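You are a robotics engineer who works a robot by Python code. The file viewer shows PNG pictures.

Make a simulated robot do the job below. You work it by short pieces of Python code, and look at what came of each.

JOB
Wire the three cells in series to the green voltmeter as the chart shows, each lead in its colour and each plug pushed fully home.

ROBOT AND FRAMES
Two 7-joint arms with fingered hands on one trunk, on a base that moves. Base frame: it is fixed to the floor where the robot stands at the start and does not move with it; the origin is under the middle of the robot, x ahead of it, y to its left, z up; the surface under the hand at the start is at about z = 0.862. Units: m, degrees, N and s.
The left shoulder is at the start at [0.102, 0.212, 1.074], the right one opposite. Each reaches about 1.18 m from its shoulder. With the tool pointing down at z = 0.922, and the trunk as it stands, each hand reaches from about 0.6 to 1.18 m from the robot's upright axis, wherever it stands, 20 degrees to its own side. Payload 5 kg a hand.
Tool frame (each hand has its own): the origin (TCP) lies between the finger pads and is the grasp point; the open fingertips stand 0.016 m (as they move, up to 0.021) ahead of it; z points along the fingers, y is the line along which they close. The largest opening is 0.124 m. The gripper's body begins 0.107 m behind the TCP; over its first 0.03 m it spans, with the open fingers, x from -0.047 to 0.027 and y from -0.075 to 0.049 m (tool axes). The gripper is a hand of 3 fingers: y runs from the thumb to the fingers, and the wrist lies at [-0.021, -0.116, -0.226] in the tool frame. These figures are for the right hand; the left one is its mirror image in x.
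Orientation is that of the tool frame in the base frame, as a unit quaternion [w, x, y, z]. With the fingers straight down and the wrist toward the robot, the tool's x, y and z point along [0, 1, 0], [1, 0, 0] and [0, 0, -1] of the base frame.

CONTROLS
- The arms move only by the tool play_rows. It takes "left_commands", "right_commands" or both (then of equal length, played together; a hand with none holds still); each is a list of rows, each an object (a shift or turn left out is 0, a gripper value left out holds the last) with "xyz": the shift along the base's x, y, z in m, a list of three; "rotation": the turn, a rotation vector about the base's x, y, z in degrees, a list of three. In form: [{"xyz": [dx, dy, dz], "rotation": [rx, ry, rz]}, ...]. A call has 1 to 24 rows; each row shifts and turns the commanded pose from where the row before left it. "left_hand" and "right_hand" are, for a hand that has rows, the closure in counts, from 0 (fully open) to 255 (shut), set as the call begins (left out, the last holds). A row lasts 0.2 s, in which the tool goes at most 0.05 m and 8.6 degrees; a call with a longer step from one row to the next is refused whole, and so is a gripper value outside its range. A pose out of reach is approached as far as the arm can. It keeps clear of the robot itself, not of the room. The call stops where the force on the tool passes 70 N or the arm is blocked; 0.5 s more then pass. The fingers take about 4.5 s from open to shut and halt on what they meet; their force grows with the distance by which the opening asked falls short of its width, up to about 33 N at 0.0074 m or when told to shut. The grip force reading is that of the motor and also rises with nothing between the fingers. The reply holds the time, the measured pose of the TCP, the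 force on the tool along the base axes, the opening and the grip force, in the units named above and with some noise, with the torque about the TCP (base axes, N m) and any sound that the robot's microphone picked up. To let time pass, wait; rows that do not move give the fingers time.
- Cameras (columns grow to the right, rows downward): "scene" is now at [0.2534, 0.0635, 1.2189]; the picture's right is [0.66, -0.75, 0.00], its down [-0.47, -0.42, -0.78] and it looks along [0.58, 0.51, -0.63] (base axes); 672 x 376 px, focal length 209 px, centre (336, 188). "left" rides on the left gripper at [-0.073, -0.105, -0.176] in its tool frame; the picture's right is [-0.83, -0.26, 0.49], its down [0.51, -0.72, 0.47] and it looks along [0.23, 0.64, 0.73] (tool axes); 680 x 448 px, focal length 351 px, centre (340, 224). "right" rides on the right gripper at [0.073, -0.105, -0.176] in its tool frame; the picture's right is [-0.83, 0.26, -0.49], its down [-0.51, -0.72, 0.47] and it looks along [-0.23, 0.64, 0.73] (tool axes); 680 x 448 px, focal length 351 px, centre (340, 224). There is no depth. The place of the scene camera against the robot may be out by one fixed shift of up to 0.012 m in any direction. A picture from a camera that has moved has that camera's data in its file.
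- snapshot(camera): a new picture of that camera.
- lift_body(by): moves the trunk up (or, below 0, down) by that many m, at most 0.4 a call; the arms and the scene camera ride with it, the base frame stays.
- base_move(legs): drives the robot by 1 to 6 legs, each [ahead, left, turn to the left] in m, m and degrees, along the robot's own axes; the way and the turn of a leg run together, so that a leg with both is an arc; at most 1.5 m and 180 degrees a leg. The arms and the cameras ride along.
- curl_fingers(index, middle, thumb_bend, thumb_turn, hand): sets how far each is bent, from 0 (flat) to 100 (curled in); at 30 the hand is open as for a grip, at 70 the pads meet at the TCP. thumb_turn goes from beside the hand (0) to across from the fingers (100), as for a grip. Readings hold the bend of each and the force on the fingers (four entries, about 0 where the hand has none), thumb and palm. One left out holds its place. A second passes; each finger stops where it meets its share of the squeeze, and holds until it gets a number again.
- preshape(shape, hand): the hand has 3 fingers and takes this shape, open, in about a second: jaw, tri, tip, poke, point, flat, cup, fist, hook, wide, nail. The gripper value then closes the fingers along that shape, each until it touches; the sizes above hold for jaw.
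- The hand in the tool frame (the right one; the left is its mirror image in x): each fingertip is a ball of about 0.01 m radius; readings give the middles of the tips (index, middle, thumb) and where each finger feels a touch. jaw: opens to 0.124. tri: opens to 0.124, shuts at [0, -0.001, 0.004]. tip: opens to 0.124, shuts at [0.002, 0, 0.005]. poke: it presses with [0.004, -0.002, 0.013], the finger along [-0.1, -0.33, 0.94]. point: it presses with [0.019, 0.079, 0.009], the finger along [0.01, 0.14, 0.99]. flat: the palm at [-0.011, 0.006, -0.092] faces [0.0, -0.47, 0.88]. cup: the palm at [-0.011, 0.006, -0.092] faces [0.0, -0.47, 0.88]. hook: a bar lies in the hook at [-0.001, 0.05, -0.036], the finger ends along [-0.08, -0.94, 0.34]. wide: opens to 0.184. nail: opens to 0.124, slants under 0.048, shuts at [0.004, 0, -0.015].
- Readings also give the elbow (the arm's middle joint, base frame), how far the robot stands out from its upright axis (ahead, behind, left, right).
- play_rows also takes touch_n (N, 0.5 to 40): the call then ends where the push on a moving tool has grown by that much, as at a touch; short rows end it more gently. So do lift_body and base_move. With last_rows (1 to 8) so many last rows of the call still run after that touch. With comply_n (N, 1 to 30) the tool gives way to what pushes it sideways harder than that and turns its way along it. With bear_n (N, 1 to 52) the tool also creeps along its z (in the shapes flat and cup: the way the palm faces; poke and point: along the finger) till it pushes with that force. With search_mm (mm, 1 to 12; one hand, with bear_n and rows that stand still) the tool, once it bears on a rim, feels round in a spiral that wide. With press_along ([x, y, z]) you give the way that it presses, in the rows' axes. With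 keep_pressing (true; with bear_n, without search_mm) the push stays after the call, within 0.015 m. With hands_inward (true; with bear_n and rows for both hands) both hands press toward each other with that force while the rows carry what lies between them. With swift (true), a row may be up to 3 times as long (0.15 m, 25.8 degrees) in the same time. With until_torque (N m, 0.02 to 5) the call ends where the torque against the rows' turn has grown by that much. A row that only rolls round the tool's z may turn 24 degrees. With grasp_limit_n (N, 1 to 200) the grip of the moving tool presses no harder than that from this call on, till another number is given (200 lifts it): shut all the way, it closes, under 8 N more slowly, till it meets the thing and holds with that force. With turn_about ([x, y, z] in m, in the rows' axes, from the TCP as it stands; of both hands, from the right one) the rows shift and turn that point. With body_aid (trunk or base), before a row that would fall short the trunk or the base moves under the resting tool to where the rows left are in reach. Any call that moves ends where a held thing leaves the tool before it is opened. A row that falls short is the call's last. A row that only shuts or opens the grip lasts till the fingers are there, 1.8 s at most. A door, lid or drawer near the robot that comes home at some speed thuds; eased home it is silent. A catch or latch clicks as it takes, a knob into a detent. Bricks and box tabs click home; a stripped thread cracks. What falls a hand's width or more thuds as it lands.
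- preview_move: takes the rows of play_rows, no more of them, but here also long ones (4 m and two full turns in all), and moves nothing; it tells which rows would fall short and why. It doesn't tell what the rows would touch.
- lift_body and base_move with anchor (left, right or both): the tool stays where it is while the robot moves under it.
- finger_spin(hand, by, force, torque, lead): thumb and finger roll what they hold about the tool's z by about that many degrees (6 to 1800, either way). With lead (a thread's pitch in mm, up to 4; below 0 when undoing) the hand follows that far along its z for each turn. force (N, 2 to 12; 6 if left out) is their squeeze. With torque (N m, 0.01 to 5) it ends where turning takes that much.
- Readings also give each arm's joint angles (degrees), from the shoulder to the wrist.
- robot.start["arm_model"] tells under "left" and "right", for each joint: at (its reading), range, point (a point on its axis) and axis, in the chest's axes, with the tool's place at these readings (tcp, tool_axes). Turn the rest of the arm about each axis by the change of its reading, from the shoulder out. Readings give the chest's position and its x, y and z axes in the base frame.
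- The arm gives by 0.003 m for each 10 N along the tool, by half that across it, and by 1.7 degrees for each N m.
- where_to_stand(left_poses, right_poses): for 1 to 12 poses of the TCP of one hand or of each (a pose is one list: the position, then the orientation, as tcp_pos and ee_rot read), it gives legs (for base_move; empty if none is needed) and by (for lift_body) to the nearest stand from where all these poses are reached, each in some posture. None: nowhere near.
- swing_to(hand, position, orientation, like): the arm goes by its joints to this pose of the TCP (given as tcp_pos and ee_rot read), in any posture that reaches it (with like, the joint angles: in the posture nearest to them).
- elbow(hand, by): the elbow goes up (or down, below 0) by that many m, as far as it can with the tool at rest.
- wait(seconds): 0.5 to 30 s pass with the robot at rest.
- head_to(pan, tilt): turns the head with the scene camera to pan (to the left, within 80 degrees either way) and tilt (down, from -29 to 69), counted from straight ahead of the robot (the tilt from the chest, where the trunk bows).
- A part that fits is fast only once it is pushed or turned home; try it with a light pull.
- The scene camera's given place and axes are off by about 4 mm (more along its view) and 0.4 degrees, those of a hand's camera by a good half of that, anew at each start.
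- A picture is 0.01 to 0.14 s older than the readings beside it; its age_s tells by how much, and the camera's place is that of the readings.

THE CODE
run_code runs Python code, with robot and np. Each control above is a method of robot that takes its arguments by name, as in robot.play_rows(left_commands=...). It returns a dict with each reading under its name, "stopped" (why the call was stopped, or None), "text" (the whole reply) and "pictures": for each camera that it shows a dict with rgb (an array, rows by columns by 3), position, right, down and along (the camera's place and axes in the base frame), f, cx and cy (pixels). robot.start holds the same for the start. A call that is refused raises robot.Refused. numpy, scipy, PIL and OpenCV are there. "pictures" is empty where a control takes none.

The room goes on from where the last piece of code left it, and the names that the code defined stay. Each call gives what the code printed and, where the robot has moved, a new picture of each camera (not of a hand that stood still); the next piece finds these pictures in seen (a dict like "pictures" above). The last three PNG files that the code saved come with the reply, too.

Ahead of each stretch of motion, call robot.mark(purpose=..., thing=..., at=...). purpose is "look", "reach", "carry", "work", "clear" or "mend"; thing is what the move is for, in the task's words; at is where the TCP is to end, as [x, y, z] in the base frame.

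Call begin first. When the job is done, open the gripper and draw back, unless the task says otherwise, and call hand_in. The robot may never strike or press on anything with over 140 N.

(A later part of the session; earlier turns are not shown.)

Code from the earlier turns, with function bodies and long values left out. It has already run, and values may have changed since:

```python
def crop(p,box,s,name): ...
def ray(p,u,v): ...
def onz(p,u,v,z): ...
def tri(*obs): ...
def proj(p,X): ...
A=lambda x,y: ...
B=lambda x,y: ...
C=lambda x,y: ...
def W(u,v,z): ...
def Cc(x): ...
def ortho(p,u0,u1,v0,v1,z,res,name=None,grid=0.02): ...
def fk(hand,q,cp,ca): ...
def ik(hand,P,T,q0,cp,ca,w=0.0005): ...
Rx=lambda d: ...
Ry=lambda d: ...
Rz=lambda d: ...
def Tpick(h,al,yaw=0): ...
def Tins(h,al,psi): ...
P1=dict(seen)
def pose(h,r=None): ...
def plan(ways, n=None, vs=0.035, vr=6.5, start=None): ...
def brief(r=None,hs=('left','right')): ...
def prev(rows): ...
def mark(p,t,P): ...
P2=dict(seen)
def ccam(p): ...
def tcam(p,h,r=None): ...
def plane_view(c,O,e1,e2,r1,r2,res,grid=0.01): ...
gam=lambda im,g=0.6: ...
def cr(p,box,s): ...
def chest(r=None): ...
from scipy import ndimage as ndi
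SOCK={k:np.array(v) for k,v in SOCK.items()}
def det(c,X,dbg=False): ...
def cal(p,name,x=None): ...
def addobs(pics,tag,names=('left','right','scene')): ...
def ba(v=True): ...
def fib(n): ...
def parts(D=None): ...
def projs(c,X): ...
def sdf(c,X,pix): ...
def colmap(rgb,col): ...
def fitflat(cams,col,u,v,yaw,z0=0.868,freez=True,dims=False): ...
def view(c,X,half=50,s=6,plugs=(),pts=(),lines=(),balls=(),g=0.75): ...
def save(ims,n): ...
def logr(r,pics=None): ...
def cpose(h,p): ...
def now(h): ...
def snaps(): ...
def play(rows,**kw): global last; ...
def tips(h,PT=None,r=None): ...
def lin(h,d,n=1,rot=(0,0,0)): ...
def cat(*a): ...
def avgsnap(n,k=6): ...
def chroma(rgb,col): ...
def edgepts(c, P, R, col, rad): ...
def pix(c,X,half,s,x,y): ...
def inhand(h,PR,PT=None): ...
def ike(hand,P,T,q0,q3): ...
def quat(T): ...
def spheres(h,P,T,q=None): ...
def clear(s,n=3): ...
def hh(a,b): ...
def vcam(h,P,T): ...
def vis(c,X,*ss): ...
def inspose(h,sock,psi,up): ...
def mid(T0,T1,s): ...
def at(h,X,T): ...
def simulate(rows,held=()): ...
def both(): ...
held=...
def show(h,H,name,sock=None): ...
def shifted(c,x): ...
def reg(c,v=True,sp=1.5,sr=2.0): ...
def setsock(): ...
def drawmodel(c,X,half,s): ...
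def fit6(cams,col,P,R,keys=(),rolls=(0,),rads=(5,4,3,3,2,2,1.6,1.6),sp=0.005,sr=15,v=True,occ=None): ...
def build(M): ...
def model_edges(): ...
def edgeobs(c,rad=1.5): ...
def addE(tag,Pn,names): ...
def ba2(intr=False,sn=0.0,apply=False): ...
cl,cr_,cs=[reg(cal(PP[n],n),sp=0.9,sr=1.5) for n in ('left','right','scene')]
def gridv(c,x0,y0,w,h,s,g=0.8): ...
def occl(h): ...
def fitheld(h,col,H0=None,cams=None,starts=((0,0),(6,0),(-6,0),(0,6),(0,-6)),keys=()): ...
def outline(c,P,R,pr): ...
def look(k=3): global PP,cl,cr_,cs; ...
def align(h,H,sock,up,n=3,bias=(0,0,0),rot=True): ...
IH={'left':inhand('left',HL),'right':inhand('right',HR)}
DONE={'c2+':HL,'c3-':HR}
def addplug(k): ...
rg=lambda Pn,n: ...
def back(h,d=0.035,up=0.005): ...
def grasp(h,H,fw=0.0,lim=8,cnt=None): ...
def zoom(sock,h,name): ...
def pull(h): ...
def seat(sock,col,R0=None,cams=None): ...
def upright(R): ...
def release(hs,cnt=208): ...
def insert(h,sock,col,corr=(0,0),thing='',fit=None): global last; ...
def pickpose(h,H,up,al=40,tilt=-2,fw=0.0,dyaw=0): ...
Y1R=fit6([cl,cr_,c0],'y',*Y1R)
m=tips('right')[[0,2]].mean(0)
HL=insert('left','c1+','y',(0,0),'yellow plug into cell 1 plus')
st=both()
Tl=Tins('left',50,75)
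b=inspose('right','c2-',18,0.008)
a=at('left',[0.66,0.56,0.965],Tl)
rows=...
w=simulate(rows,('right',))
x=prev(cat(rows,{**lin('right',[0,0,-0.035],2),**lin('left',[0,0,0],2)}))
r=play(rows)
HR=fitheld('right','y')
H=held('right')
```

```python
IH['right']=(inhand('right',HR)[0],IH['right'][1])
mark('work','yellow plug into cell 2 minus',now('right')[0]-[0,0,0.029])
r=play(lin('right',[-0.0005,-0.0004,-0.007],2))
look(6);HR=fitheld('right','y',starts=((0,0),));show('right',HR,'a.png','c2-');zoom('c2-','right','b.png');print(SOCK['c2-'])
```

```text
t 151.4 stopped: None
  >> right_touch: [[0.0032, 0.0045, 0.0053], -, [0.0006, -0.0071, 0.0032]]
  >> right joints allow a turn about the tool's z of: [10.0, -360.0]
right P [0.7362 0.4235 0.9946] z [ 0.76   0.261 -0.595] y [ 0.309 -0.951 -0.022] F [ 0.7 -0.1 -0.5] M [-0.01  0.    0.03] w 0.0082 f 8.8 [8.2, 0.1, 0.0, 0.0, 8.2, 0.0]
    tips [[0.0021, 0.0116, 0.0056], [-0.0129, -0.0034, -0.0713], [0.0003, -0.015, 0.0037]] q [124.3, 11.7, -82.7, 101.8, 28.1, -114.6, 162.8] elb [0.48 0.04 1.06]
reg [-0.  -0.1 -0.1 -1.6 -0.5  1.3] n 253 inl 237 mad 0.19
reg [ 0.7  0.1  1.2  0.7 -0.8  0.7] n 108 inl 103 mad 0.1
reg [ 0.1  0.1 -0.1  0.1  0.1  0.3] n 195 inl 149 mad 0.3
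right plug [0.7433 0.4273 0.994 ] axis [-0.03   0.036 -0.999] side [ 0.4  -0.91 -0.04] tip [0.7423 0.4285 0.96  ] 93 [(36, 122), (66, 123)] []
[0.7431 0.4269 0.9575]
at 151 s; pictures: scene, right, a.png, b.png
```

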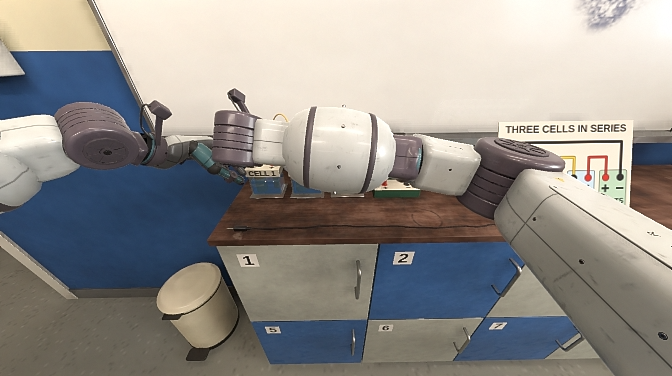

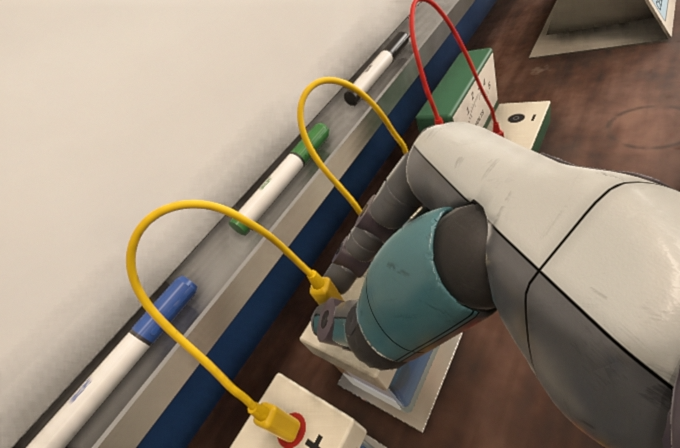

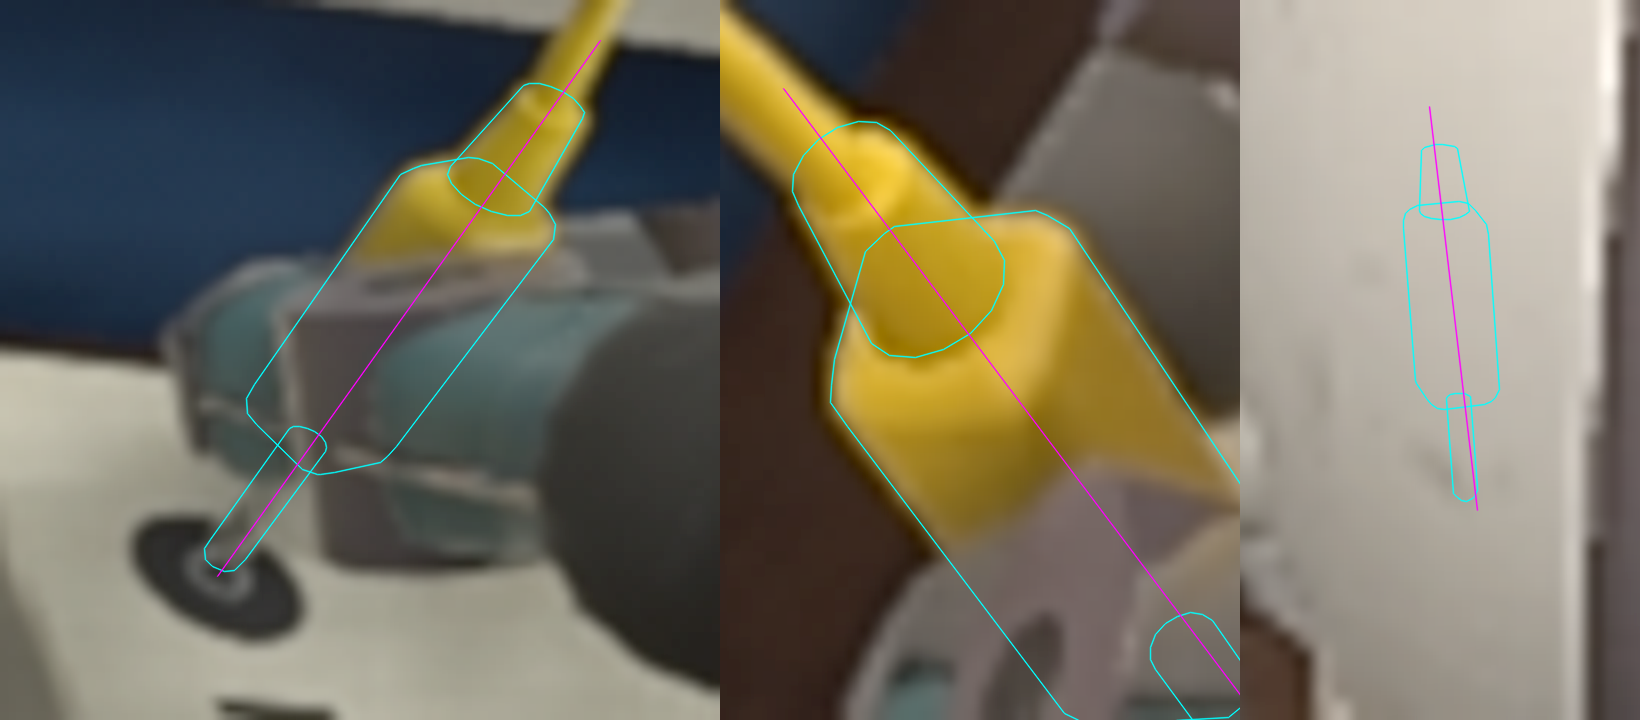

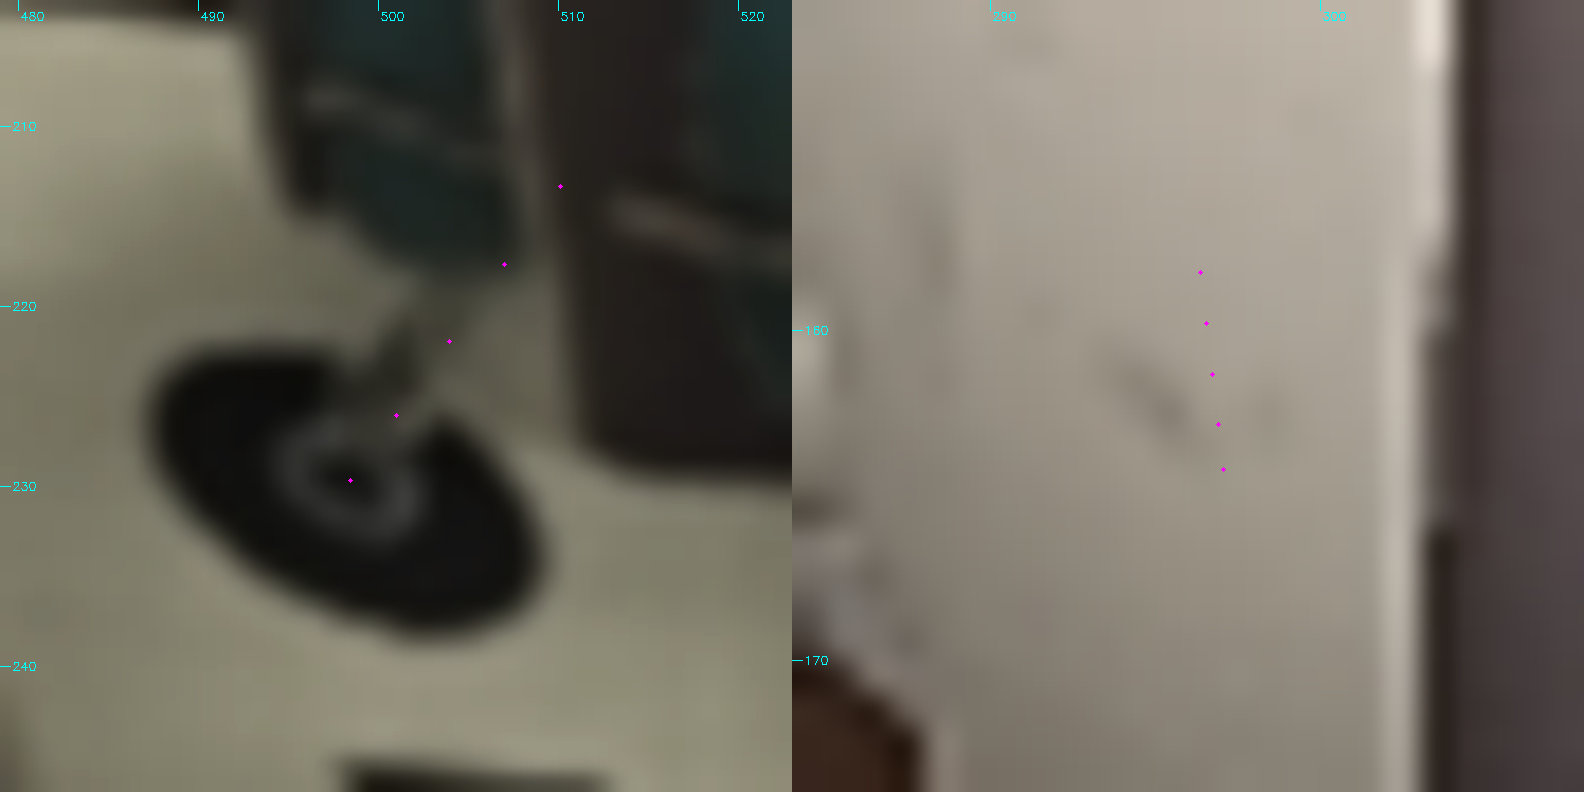

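```python
IH['right']=(inhand('right',HR)[0],IH['right'][1])
fr=lambda:fit6([cl,cr_],'y',*held('right'),rads=(6,5,4,4,3,3,2,2,1.6,1.6),occ=occl('right'),sr=1.5)
HR=insert('right','c2-','y',(-0.0004,-0.0008),'yellow plug into cell 2 minus',fit=fr)
```

```text
t 153.2 stopped: None
  >> left_mean force: [-0.04, -0.08, 0.17]
  >> right_mean force: [-0.1, 0.16, 0.16]
  >> right_touch: [[0.0034, 0.005, 0.005], -, [0.0009, -0.0066, 0.0039]]
  >> right joints allow a turn about the tool's z of: [10.0, -360.0]
right P [0.7338 0.4234 0.9861] z [ 0.76   0.261 -0.595] y [ 0.309 -0.951 -0.022] F [-1.4  0.3  1.8] M [0.05 0.01 0.  ] w 0.0084 f 8.8 [8.6, 0.0, 0.1, 0.0, 8.8, 0.0]
    tips [[0.0021, 0.0116, 0.0056], [-0.0129, -0.0034, -0.0713], [0.0003, -0.015, 0.0037]] q [123.6, 11.8, -83.0, 102.1, 27.4, -114.5, 163.1] elb [0.48 0.03 1.05]
reg [ 0.1 -0.1 -0.1 -1.2 -0.4  0.9] n 173 inl 160 mad 0.15
reg [-0.3  0.1  0.5  2.  -0.2 -2.2] n 122 inl 105 mad 0.11
reg [-0.1  0.1  0.5  1.6 -0.5 -0.7] n 82 inl 52 mad 0.35
plug [0.7421 0.4259 0.9863] axis [ 0.018  0.019 -1.   ] side [ 0.42 -0.91 -0.01] tip [0.7427 0.4265 0.9523] 76 [(34, 115), (47, 119)] []
depth 0.00516853030291986 0.004747160788691085
t 157.0 stopped: None
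  >> left_mean force: [0.03, -0.03, 0.1]
  >> right_mean force: [0.84, 1.74, 11.45]
  >> right_touch: [[0.0023, 0.0049, 0.0044], -, [0.0024, -0.0071, 0.0037]]
  >> right joints allow a turn about the tool's z of: [10.0, -360.0]
right P [0.7344 0.4228 0.9778] z [ 0.767  0.26  -0.586] y [ 0.306 -0.952 -0.022] F [ 1.4  2.5 14.2] M [ 0.01 -0.09 -0.02] w 0.0085 f 20.3 [20.7, 0.1, 0.0, 0.1, 21.7, 0.1]
    tips [[0.0031, 0.0116, 0.0053], [-0.0129, -0.0034, -0.0713], [0.0003, -0.015, 0.0037]] q [122.7, 11.9, -83.3, 102.2, 26.2, -114.2, 163.5] elb [0.47 0.03 1.05]
reg [ 0.6  0.2  0.2  0.1 -0.7 -0.1] n 144 inl 136 mad 0.11
reg [ 0.3  0.8  0.2  1.5 -0.2 -0.9] n 156 inl 135 mad 0.1
reg [ 0.2 -0.4  0.8  0.6 -1.3 -0.8] n 27 inl 16 mad 0.38
plug [0.7416 0.4265 0.9796] axis [ 0.028  0.025 -0.999] side [ 0.42 -0.91 -0.01] tip [0.7426 0.4274 0.9456] 76 [(36, 111), (43, 122)] []
depth 0.011887683666818472
NOT DONE
at 157 s; pictures: scene, right, a.png, b.png
```

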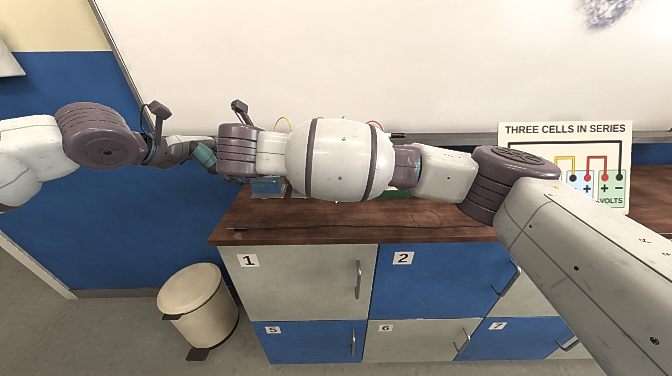

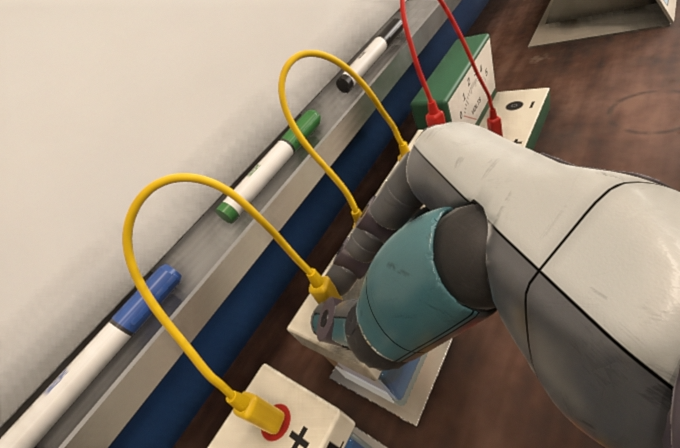

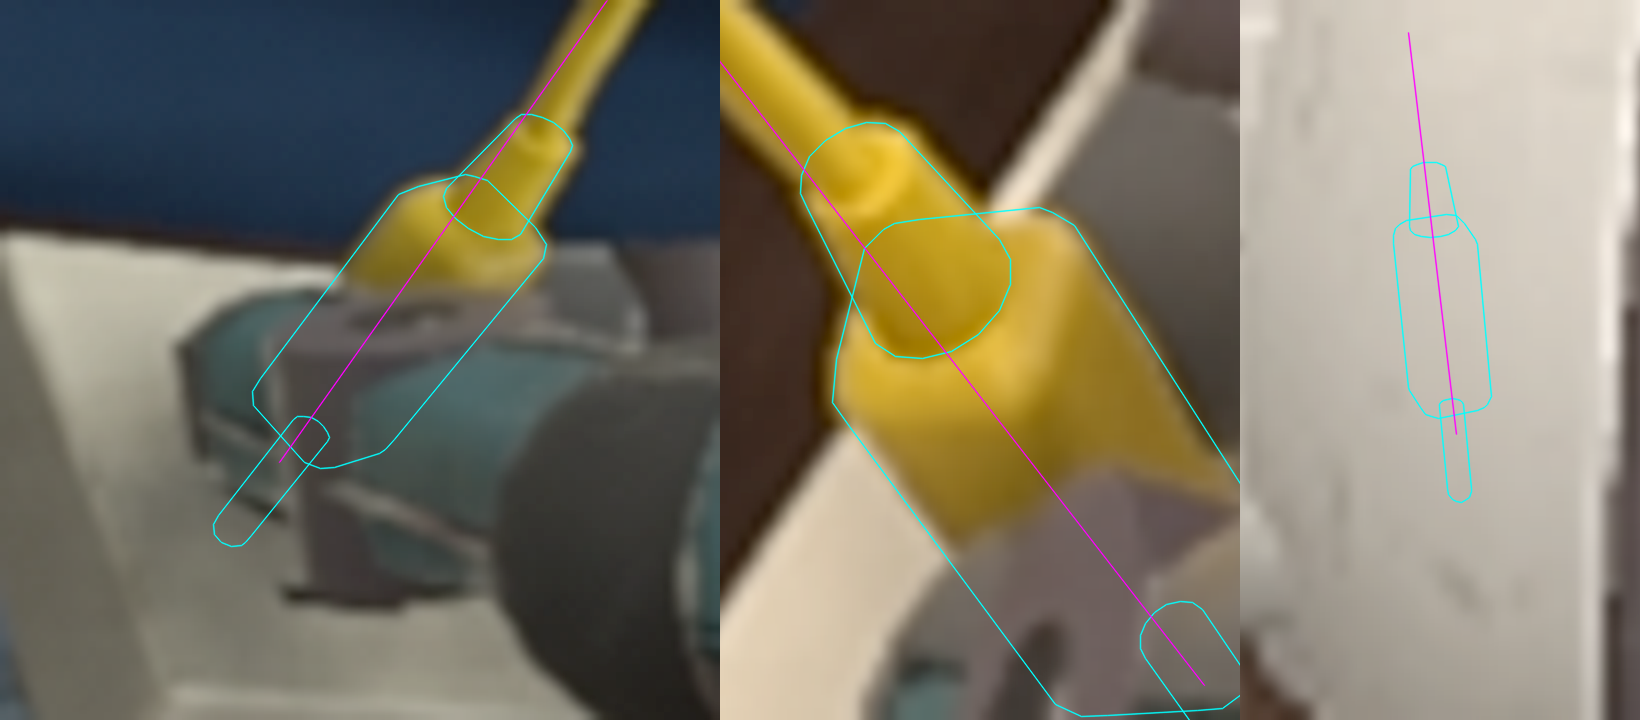

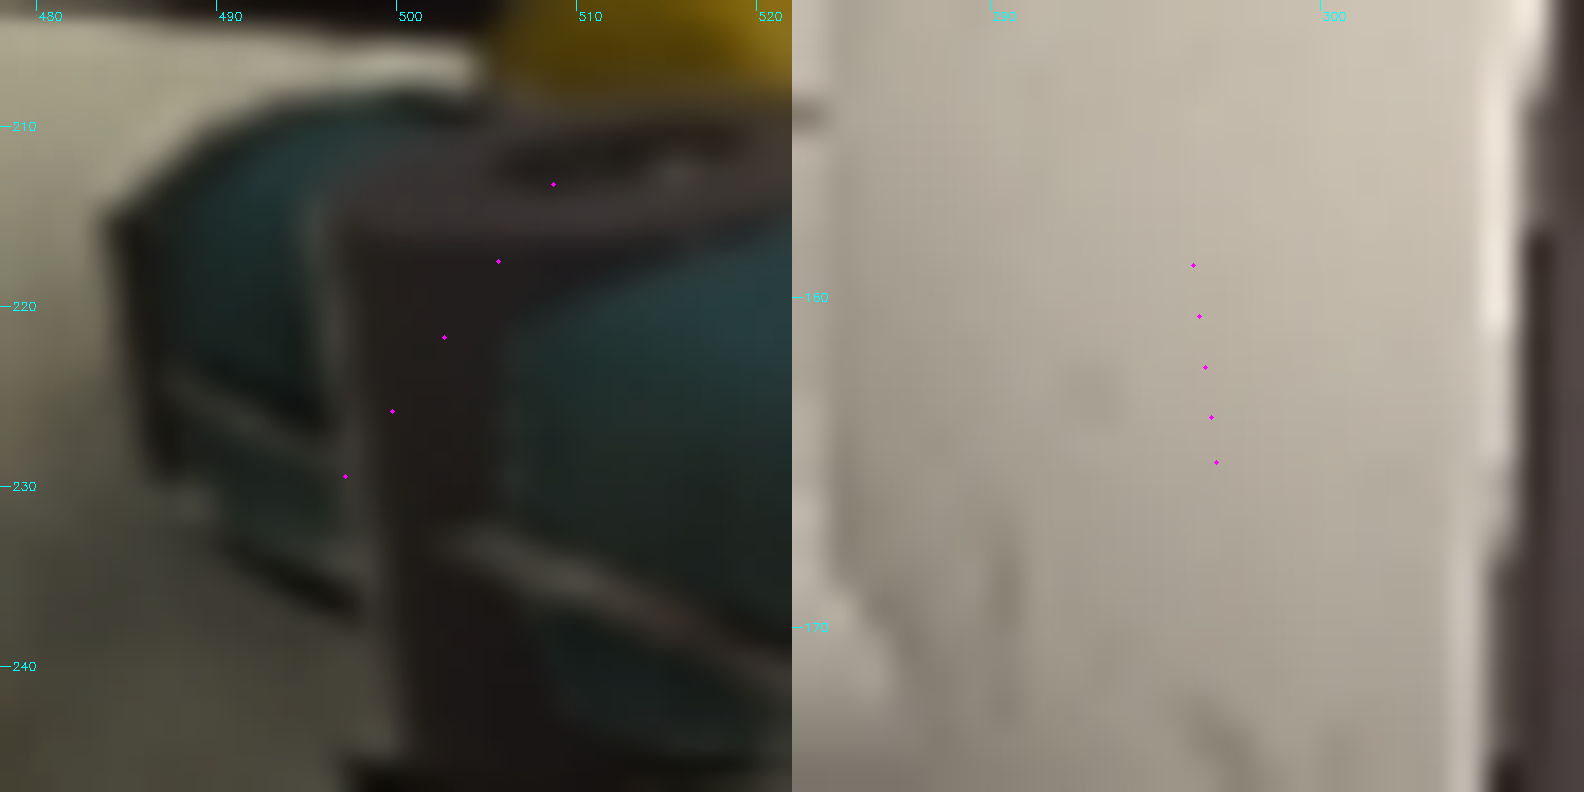

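```python
r=play(cat(lin('right',[0.0012,0.0009,0],2,rot=(-1.0,1.2,0)),lin('right',[0,0,0],10)),bear_n=18,press_along=[0,0,-1],grasp_limit_n=26)
look();HR=fr();print('depth',SOCK['c2-'][2]+0.034-HR[0][2]);show('right',HR,'a.png','c2-')
```

```text
t 159.6 stopped: None
  >> left_mean force: [-0.23, -0.1, 0.01]
  >> right_mean force: [-0.21, 0.82, 15.12]
  >> right_touch: [[0.003, 0.0048, 0.0038], -, [0.0016, -0.007, 0.0046]]
  >> right joints allow a turn about the tool's z of: [10.0, -360.0]
  >> heard: snap
right P [0.7345 0.4225 0.9724] z [ 0.754  0.254 -0.606] y [ 0.308 -0.951 -0.015] F [ 0.4  0.6 17.7] M [ 0.09 -0.05  0.  ] w 0.0082 f 26.2 [24.8, 0.0, 0.1, 0.1, 25.9, 0.0]
    tips [[0.0034, 0.0102, 0.0049], [-0.0129, -0.0034, -0.0713], [0.0009, -0.0148, 0.0036]] q [122.3, 11.6, -83.2, 101.5, 26.6, -114.5, 162.6] elb [0.48 0.04 1.05]
reg [ 0.6  0.1  0.2 -0.1 -0.7  0.4] n 143 inl 135 mad 0.11
reg [ 1.7  0.1  0.8  1.2 -1.5 -0.4] n 165 inl 141 mad 0.11
reg [ 0.1  0.7  0.7  0.2 -1.1  1.4] n 40 inl 31 mad 0.21
plug [0.7417 0.4273 0.9744] axis [ 0.001  0.008 -1.   ] side [ 0.42 -0.91 -0.01] tip [0.7417 0.4276 0.9404] 67 [(34, 108), (43, 121)] []
depth 0.01709639907627447
at 160 s; pictures: scene, right, a.png
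```

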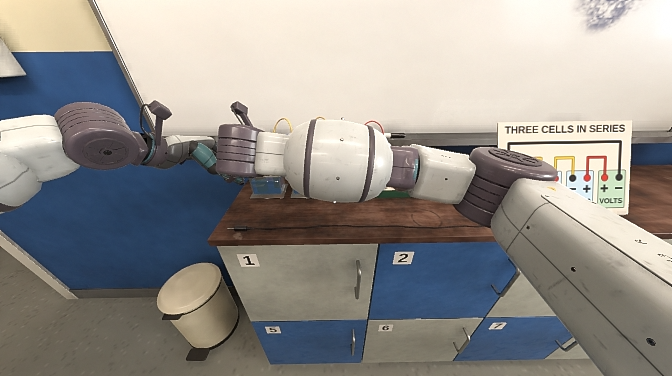

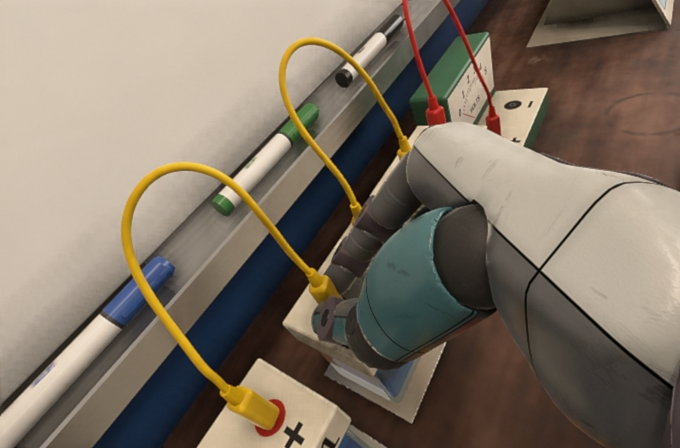

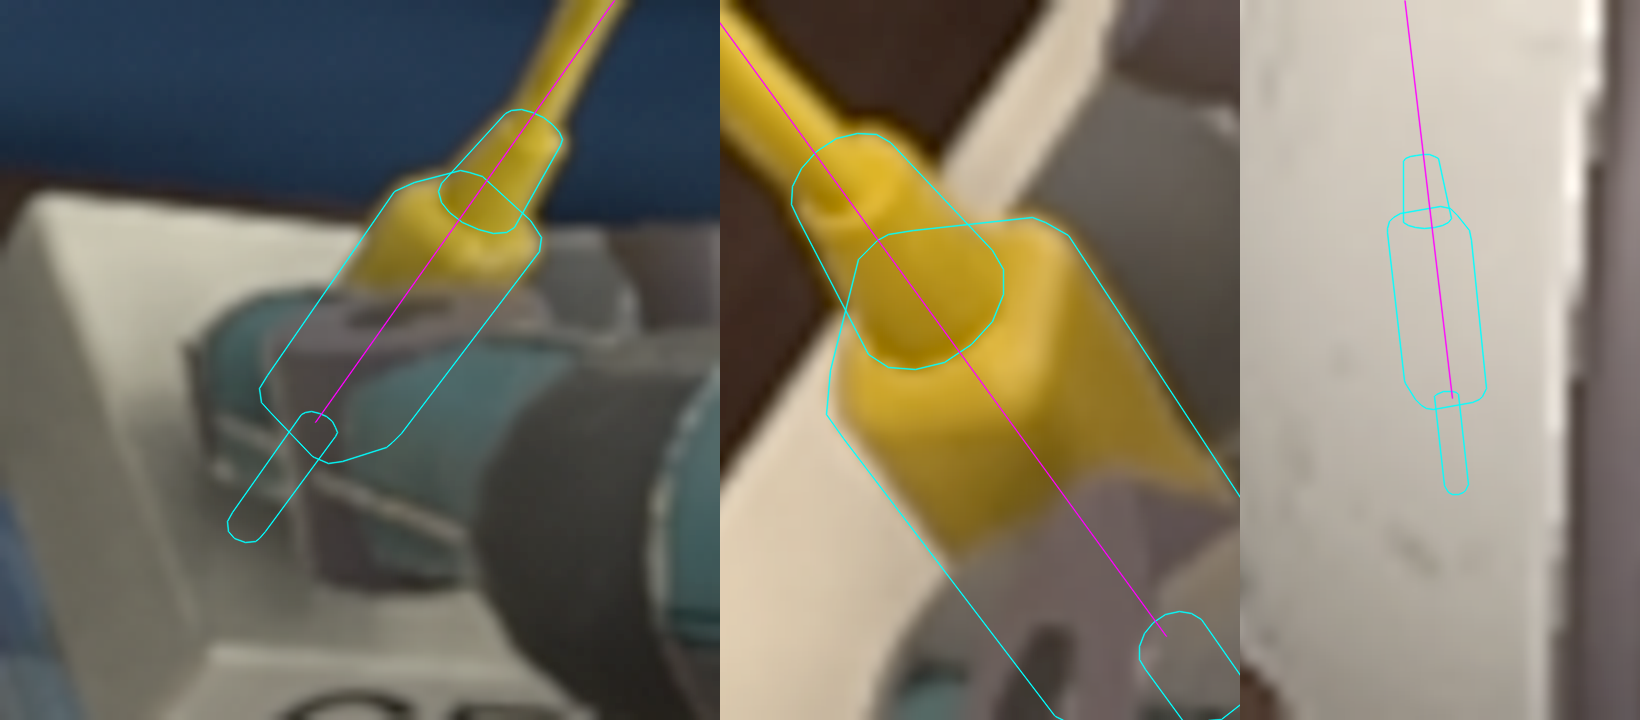

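```python
def height(sock,col,R0,cams,occ=None,v=True):
    # plug on the socket's axis; only height and roll are free
    pr=parts();out=[]
    for c in cams:
        uv=projs(c,SOCK[sock]+[0,0,0.025])
        if (SOCK[sock]-c['position'])@c['along']<0.05 or not(0<uv[0]<c['rgb'].shape[1] and 0<uv[1]<c['rgb'].shape[0]): out.append(None);continue
        im=ndi.gaussian_filter(chroma(c['rgb'],col),0.5);best=(-1e9,)
        for roll in(-10,-5,0,5,10):
            for dz in np.arange(-0.002,0.0041,0.0002):
                P=SOCK[sock]+[0,0,0.016+dz];p,n,m=outline(c,P,R0@Rx(roll),pr)
                f=lambda q:ndi.map_coordinates(im,[q[:,1]-.5,q[:,0]-.5],order=1,mode='nearest')
                s=np.clip(f(p-n*0.8)-f(p+n*0.8),0,None).mean()
                if s>best[0]: best=(round(float(s),1),round(dz*1e3,1),roll)
        out.append(best)
    if v: print(sock,out)
    return out
height('c2-','y',upright(HR[1]),[cl,cr_]);height('c1+','y',DONE['c1+'][1],[cl,cr_])
old=PP['left']['rgb'].copy()
r=play(lin('right',[0,0,0],5),bear_n=21,press_along=[0,0,-1])
look();height('c2-','y',upright(HR[1]),[cl,cr_]);height('c1+','y',DONE['c1+'][1],[cl,cr_])
```

```text
c2- [(19.9, np.float64(1.4), -10), (18.7, np.float64(0.4), 0)]
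c1+ [(42.6, np.float64(0.4), 0), (35.3, np.float64(0.6), 5)]
t 160.8 stopped: None
  >> left_mean force: [-0.04, 0.19, 0.21]
  >> right_mean force: [0.02, 1.81, 19.43]
  >> right_touch: [[0.0042, 0.0052, 0.0041], -, [0.003, -0.0078, 0.0033]]
  >> right joints allow a turn about the tool's z of: [10.0, -360.0]
right P [0.734  0.4216 0.9706] z [ 0.755  0.254 -0.605] y [ 0.308 -0.951 -0.014] F [ 2.1  1.9 21.1] M [ 0.02 -0.11  0.05] w 0.0088 f 26.0 [27.0, 0.0, 0.0, 0.1, 27.6, 0.0]
    tips [[0.0047, 0.0112, 0.0049], [-0.0129, -0.0034, -0.0713], [0.0027, -0.0134, 0.0032]] q [122.2, 11.6, -83.3, 101.6, 26.3, -114.4, 162.6] elb [0.48 0.04 1.04]
reg [-0.6  0.4 -1.  -0.3  0.2  0.5] n 143 inl 137 mad 0.1
reg [ 0.4  0.4  0.2  0.6 -0.4 -1.2] n 174 inl 147 mad 0.11
reg [ 0.2  0.2  1.3  1.  -2.3  0.1] n 34 inl 21 mad 0.35
c2- [(17.7, np.float64(1.8), -10), (17.1, np.float64(0.0), 0)]
c1+ [(41.9, np.float64(0.4), 0), (38.6, np.float64(0.6), 5)]
at 161 s; pictures: scene
```

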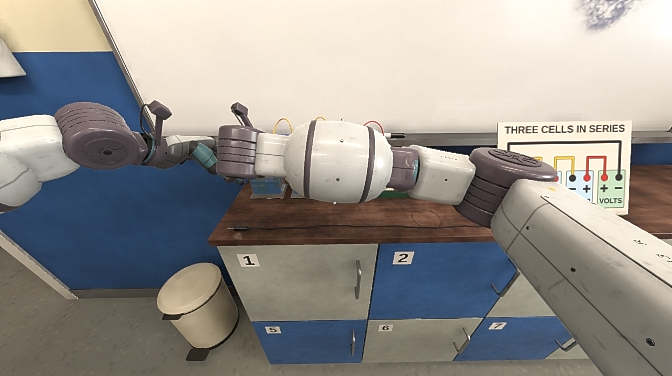

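```python
H0=(SOCK['c2-']+[0,0,0.016],upright(HR[1]));c0=dict(cl,rgb=old)
save([view(c0,H0[0]+[0,0,0.012],30,10,plugs=[H0]),view(cl,H0[0]+[0,0,0.012],30,10,plugs=[H0]),view(cl,SOCK['c1+']+[0,0,0.028],30,10,plugs=[(SOCK['c1+']+[0,0,0.016],DONE['c1+'][1])])],'a.png')
r=play(cat(lin('right',[0.0002,0.0003,0.0155],5),lin('right',[0,0,0],3)))
look();height('c2-','y',upright(HR[1]),[cl,cr_]);DONE['c2-']=H0;addplug('c2-')
```

```text
t 162.5 stopped: None
  >> left_mean force: [-0.18, 0.04, -0.17]
  >> right_mean force: [-2.39, 0.62, -4.89]
  >> right_touch: [[0.0032, 0.006, 0.004], -, [-0.0005, -0.0062, 0.0032]]
  >> right joints allow a turn about the tool's z of: [10.0, -360.0]
right P [0.736  0.4238 0.9745] z [ 0.748  0.249 -0.615] y [ 0.307 -0.952 -0.012] F [-1.6  0.3 -6.2] M [0.05 0.05 0.03] w 0.0075 f 26.2 [21.9, 0.0, 0.1, 0.0, 23.6, 0.0]
    tips [[0.0036, 0.0122, 0.0051], [-0.0129, -0.0034, -0.0713], [0.0006, -0.0133, 0.0028]] q [122.3, 11.2, -82.5, 101.2, 26.8, -115.0, 161.4] elb [0.48 0.04 1.05]
reg [ 0.8  0.5  0.3 -0.1 -0.7  0.9] n 143 inl 135 mad 0.11
reg [ 1.7 -0.2  0.1 -0.6 -1.3 -0.1] n 157 inl 135 mad 0.11
reg [ 0.8 -0.3 -1.6 -3.1  1.6  0.6] n 55 inl 33 mad 0.45
c2- [(18.0, np.float64(0.8), 10), (16.1, np.float64(0.6), -10)]
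at 163 s; pictures: scene, right, a.png
```

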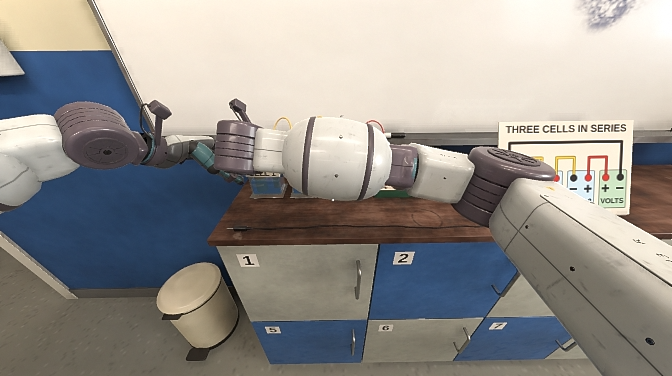

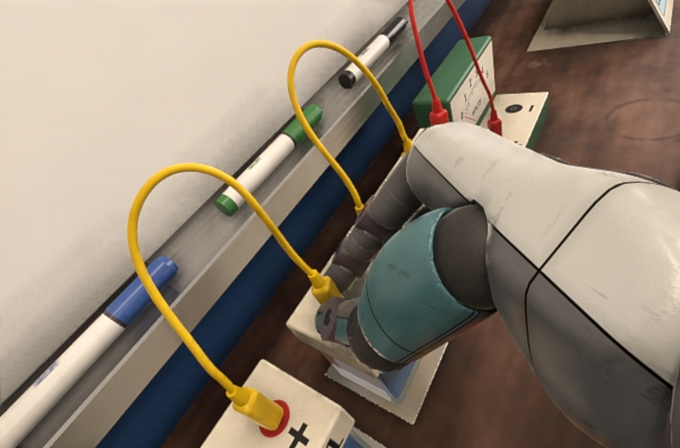

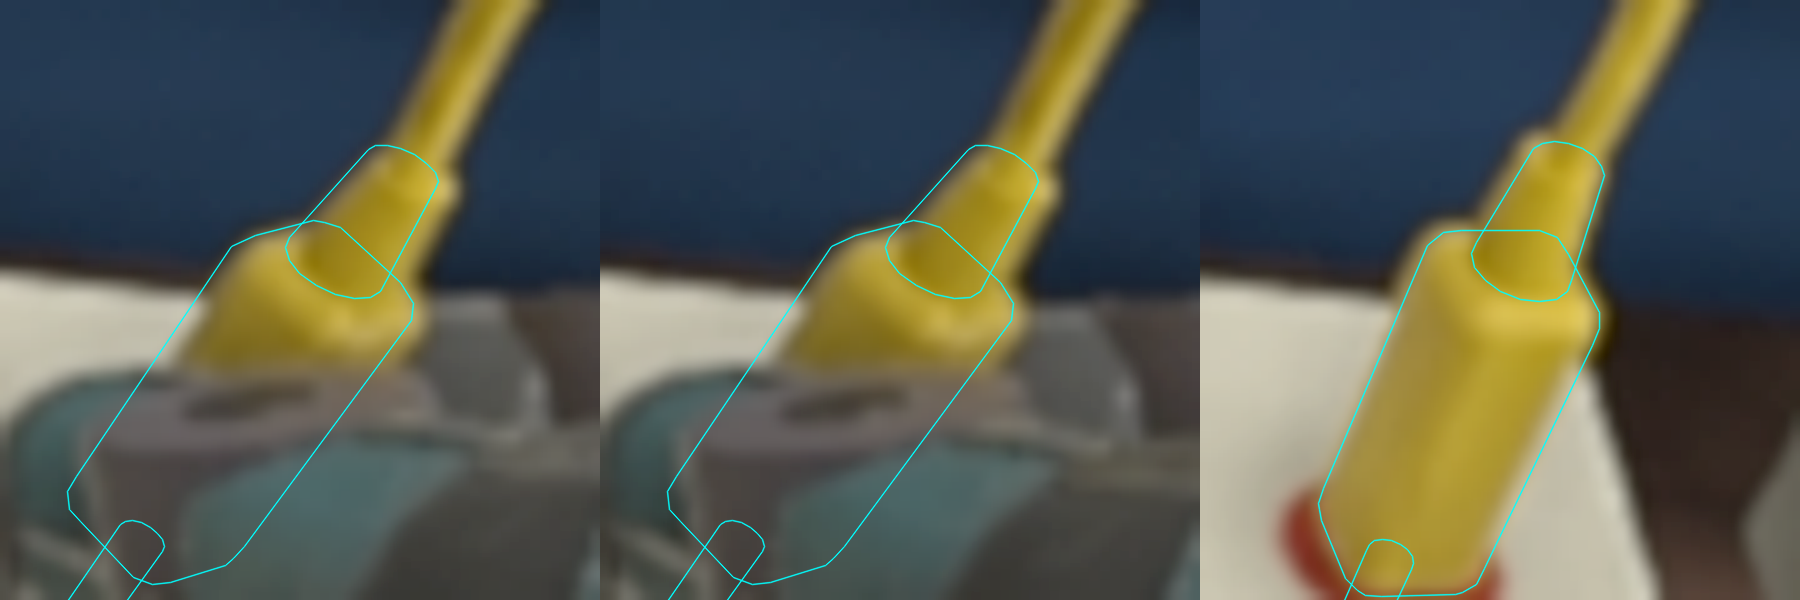

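```python
def chroma(rgb,col):
    f=rgb.astype(float);R,G,B=f[...,0],f[...,1],f[...,2]
    return {'y':np.minimum(R,G*1.15)-B,'r':R-G,'k':-R+0.6*B}[col]
c1=rg(P1,'right');c2=rg(P2,'left')
X,e=tri((c1,106,341),(c2,345,394));print(X,e)
KL=fit6([c1,c2],'k',[X[0],X[1],0.868],Rz(90),rads=(8,7,6,5,4,4,3,3,2,2,2,1.6,1.6))
save([view(c1,KL[0],40,7,plugs=[KL],g=0.5),view(c2,KL[0],40,7,plugs=[KL],g=0.5),view(cs,KL[0],20,14,plugs=[KL],g=0.5)],'a.png')
st=both();st['right']=(st['right'][0]-[0,0,0.001],st['right'][1]);g=pickpose('left',(KL[0],Rz(np.degrees(np.arctan2(KL[1][1,0],KL[1][0,0])))),0.018);Tr=Tins('right',42,68);b=at('right',[0.655,0.40,1.0],Tr)
rows=plan({'left':[st['left'],at('left',[0.62,0.56,0.96],mid(st['left'][1],g[1],0.3)),at('left',[0.585,0.55,0.93],mid(st['left'][1],g[1],0.7)),g],
           'right':[back('right'),at('right',[0.675,0.40,1.01],mid(st['right'][1],Tr,0.65)),b,b]},start=st,vs=0.025,vr=7.5)
w=simulate(rows);x=prev(rows)
IHn=(np.array([-0.0055,0.0005,0.009]),IH['left'][1]);IH['left']=IHn
for psi in (60,72):
    a=inspose('left','c1-',psi,0.003);print(clear(spheres('left',a[0]-[0,0,0.021],a[1])),vis(vcam('right',*b),SOCK['c1-']+[0,0,0.003],spheres('left',*a),spheres('right',*b)))
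print(vcam('right',*b)['position'],projs(vcam('right',*b),SOCK['c1+']+[0,0,0.04]),projs(vcam('right',*b),SOCK['c1+']+[0,0,0.08]),projs(vcam('right',*b),SOCK['c1-']+[0,0,0.05]))
```

```text
[0.5645 0.5503 0.8698] [0.0003, 0.0003]
plug [0.5651 0.5515 0.8651] axis [-0.017  1.    -0.005] side [-0.99 -0.02 -0.1 ] tip [0.5645 0.5855 0.865 ] 153 [(83, 94), (88, 111)] []
left yaw 1.0 pitch -0.0
{('right', 'pc2-'): (-0.001, 0, 0), ('right', 'wc2-'): (0.004, 0, 0), ('right', 'pc2+'): (0.009, 1, 0), ('right', 'wc2+'): (0.012, 2, 0), ('right', 'c2'): (0.016, 11, 0), 'hh': (0.046, (21, 22), 12), ('left', 'top'): (0.021, 0, 14)}
15 rows: every row is in reach
left fingertips at the last pose, as now bent (base frame): [[0.362, 0.721, 0.893], [0.346, 0.684, 0.95], [0.32, 0.705, 0.895]]
right fingertips at the last pose, as now bent (base frame): [[0.492, 0.601, 1.005], [0.475, 0.534, 1.043], [0.467, 0.598, 1.003]]
[(0.007, 'c1', 11), (0.037, 'pc1+', 11), (0.037, 'tray', 3)] ([185.0, 286.0], 0.012)
[(0.007, 'c1', 11), (0.028, 'tray', 3), (0.04, 'pc1+', 11)] ([185.0, 286.0], 0.014)
[0.5248 0.3595 1.1741] [217.1144 243.5703] [189.9392 209.2692] [152.2759 253.7758]
at 163 s; pictures: scene, a.png
```

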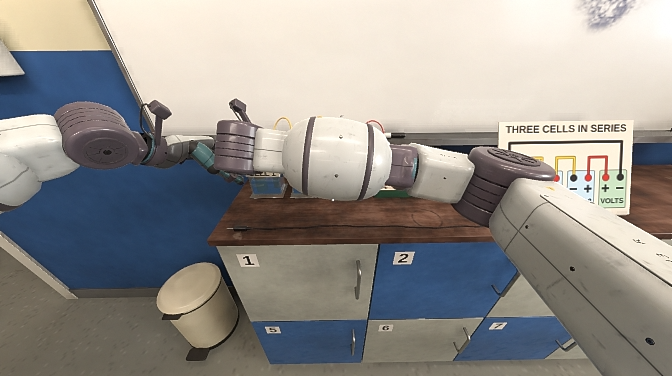

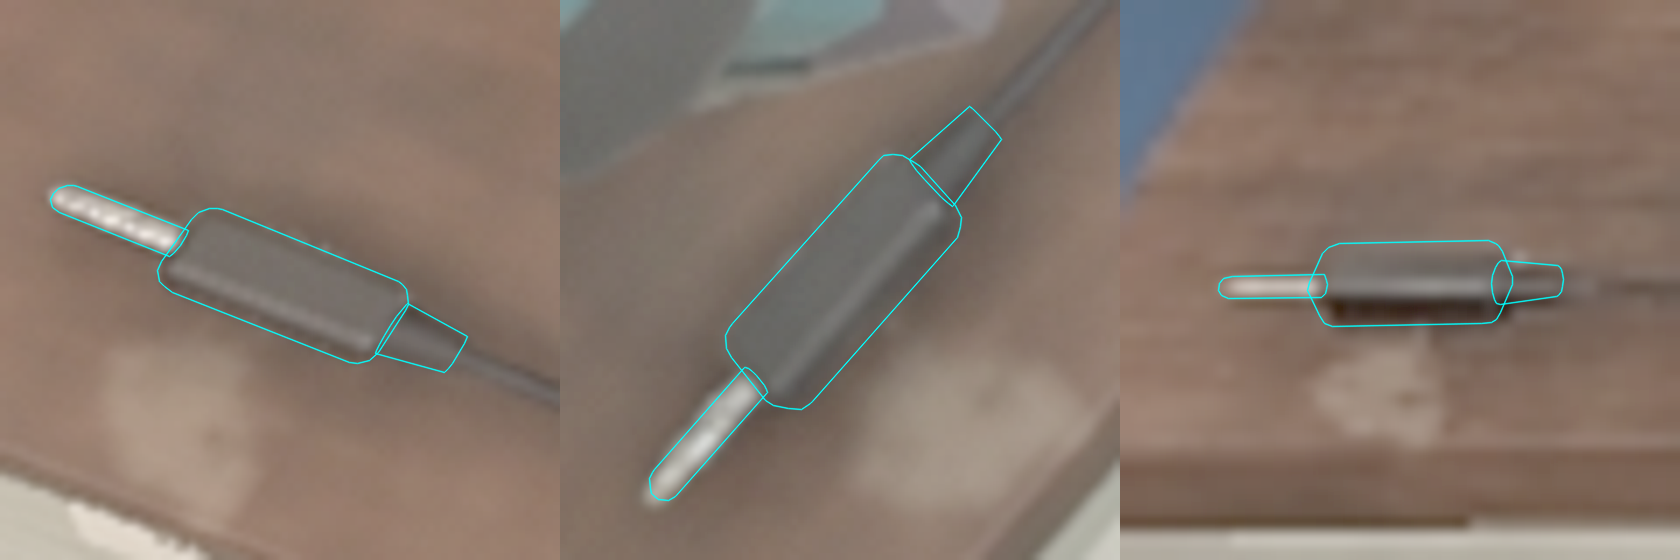

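```python
st=both();st['right']=(st['right'][0]-[0,0,0.001],st['right'][1]);b=at('right',[0.62,0.36,1.01],Tr)
rows=plan({'left':[st['left'],at('left',[0.62,0.56,0.96],mid(st['left'][1],g[1],0.3)),at('left',[0.585,0.55,0.93],mid(st['left'][1],g[1],0.7)),g],
           'right':[back('right'),at('right',[0.66,0.39,1.012],mid(st['right'][1],Tr,0.65)),b,b]},start=st,vs=0.025,vr=7.5)
w=simulate(rows);x=prev(rows)
assert x['text'].startswith('every row') and w['hh'][0]>0.02
mark('clear','yellow plug in cell 2 minus',back('right')[0])
r=play(lin('right',[-0.0007,0,-0.003],2));release(['right'],209)
mark('reach','black lead plug',g[0]-[0,0,0.018]);r=play(rows)
look();KL=fit6([cl,c1,c2],'k',*KL);tp=tips('left');print(tp);m=tp[[0,2]].mean(0)
for k,c in(('c1+','y'),('c2-','y'),('c2+','y')): height(k,c,upright(DONE[k][1]+1e-9),[cl,cr_])
save([view(cl,m,60,6,plugs=[KL],balls=[(tp[0],.009),(tp[2],.009)],g=0.5),view(cr_,SOCK['c2-']+[0,0.01,0.02],90,4)],'a.png')
```

```text
{('right', 'pc2-'): (-0.001, 0, 0), ('right', 'wc2-'): (0.004, 0, 0), ('right', 'pc2+'): (0.009, 1, 0), ('right', 'wc2+'): (0.012, 2, 0), ('right', 'c2'): (0.016, 11, 0), 'hh': (0.048, (22, 21), 0), ('left', 'top'): (0.021, 0, 14)}
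15 rows: every row is in reach
left fingertips at the last pose, as now bent (base frame): [[0.362, 0.721, 0.893], [0.346, 0.684, 0.95], [0.32, 0.705, 0.895]]
right fingertips at the last pose, as now bent (base frame): [[0.473, 0.552, 1.015], [0.456, 0.484, 1.053], [0.448, 0.548, 1.013]]
t 163.4 stopped: None
  >> right_touch: [[0.0021, 0.0054, 0.0046], -, [0.0014, -0.006, 0.0043]]
  >> right joints allow a turn about the tool's z of: [10.0, -360.0]
right P [0.7346 0.4235 0.9735] z [ 0.748  0.249 -0.615] y [ 0.307 -0.952 -0.012] F [-0.8  0.7 -0.4] M [0.02 0.06 0.03] w 0.0075 f 12.2 [22.6, 0.0, 0.1, 0.1, 23.4, 0.0]
    tips [[0.0036, 0.0122, 0.0051], [-0.0129, -0.0034, -0.0713], [0.0006, -0.0133, 0.0028]] q [122.2, 11.3, -82.5, 101.3, 26.5, -115.0, 161.5] elb [0.48 0.04 1.04]
t 165.0 stopped: None
  >> right_touch: [-, -, [-0.0081, -0.0248, 0.0154]]
  >> right joints allow a turn about the tool's z of: [10.0, -360.0]
right P [0.7372 0.4239 0.9736] z [ 0.748  0.248 -0.616] y [ 0.306 -0.952 -0.011] F [-0.1  0.5 -0.3] M [ 0.04  0.01 -0.01] w 0.0239 f 0.0 [0.0, 0.0, 0.0, 0.0, 0.5, 0.0]
    tips [[0.0022, 0.0206, 0.0047], [-0.0131, -0.0038, -0.0579], [-0.0002, -0.0226, 0.0023]] q [122.1, 11.3, -82.6, 101.3, 26.4, -115.1, 161.5] elb [0.48 0.04 1.04]
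t 168.5 stopped: None
  >> left joints allow a turn about the tool's z of: [180.0, -70.0]
  >> right joints allow a turn about the tool's z of: [70.0, -360.0]
left P [0.566  0.5515 0.8982] z [ 0.018  0.644 -0.765] y [0.999 0.019 0.04 ] F [0.1 0.3 0.8] M [ 0.    0.   -0.02] w 0.0225 f 0.1 [0.0, 0.0, 0.0, 0.0, 0.0, 0.0]
    tips [[-0.0016, 0.0212, 0.0063], [0.013, -0.0035, -0.0572], [-0.0005, -0.0223, 0.003]] q [148.8, 45.0, -114.3, 130.4, 51.6, -104.4, 70.1] elb [0.34 0.84 1.2 ]
right P [0.6196 0.3536 1.0109] z [ 0.283  0.689 -0.667] y [ 0.927 -0.376  0.005] F [-0.  -0.4 -0.2] M [-0.03 -0.02 -0.02] w 0.0236 f 0.1 [0.0, 0.0, 0.1, 0.1, 0.0, 0.1]
    tips [[0.0022, 0.0206, 0.0047], [-0.0132, -0.0047, -0.057], [0.0009, -0.0222, 0.0027]] q [129.6, 43.3, -83.4, 128.5, 43.8, -70.3, 131.7] elb [ 0.37 -0.21  1.1 ]
reg [-0.3  1.  -0.4 -0.1  1.8  0.8] n 65 inl 44 mad 0.31
reg [ 0.3 -0.6  0.5 -0.2 -1.3 -0.2] n 265 inl 255 mad 0.1
reg [-0.6  0.1  0.3  0.2  0.4 -0.1] n 292 inl 246 mad 0.2
plug [0.5649 0.5516 0.8657] axis [-0.019  1.    -0.006] side [-0.99 -0.02 -0.13] tip [0.5642 0.5856 0.8655] 185 [(41, 119), (81, 94), (87, 111)] []
[[0.5866 0.5532 0.8941]
 [0.5602 0.5231 0.9511]
 [0.543  0.5511 0.8956]]
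c1+ [(33.5, np.float64(1.2), -10), (53.1, np.float64(0.4), -10)]
c2- [None, (57.7, np.float64(0.6), 0)]
c2+ [None, (54.5, np.float64(1.0), 0)]
at 168 s; pictures: scene, right, left, a.png
```

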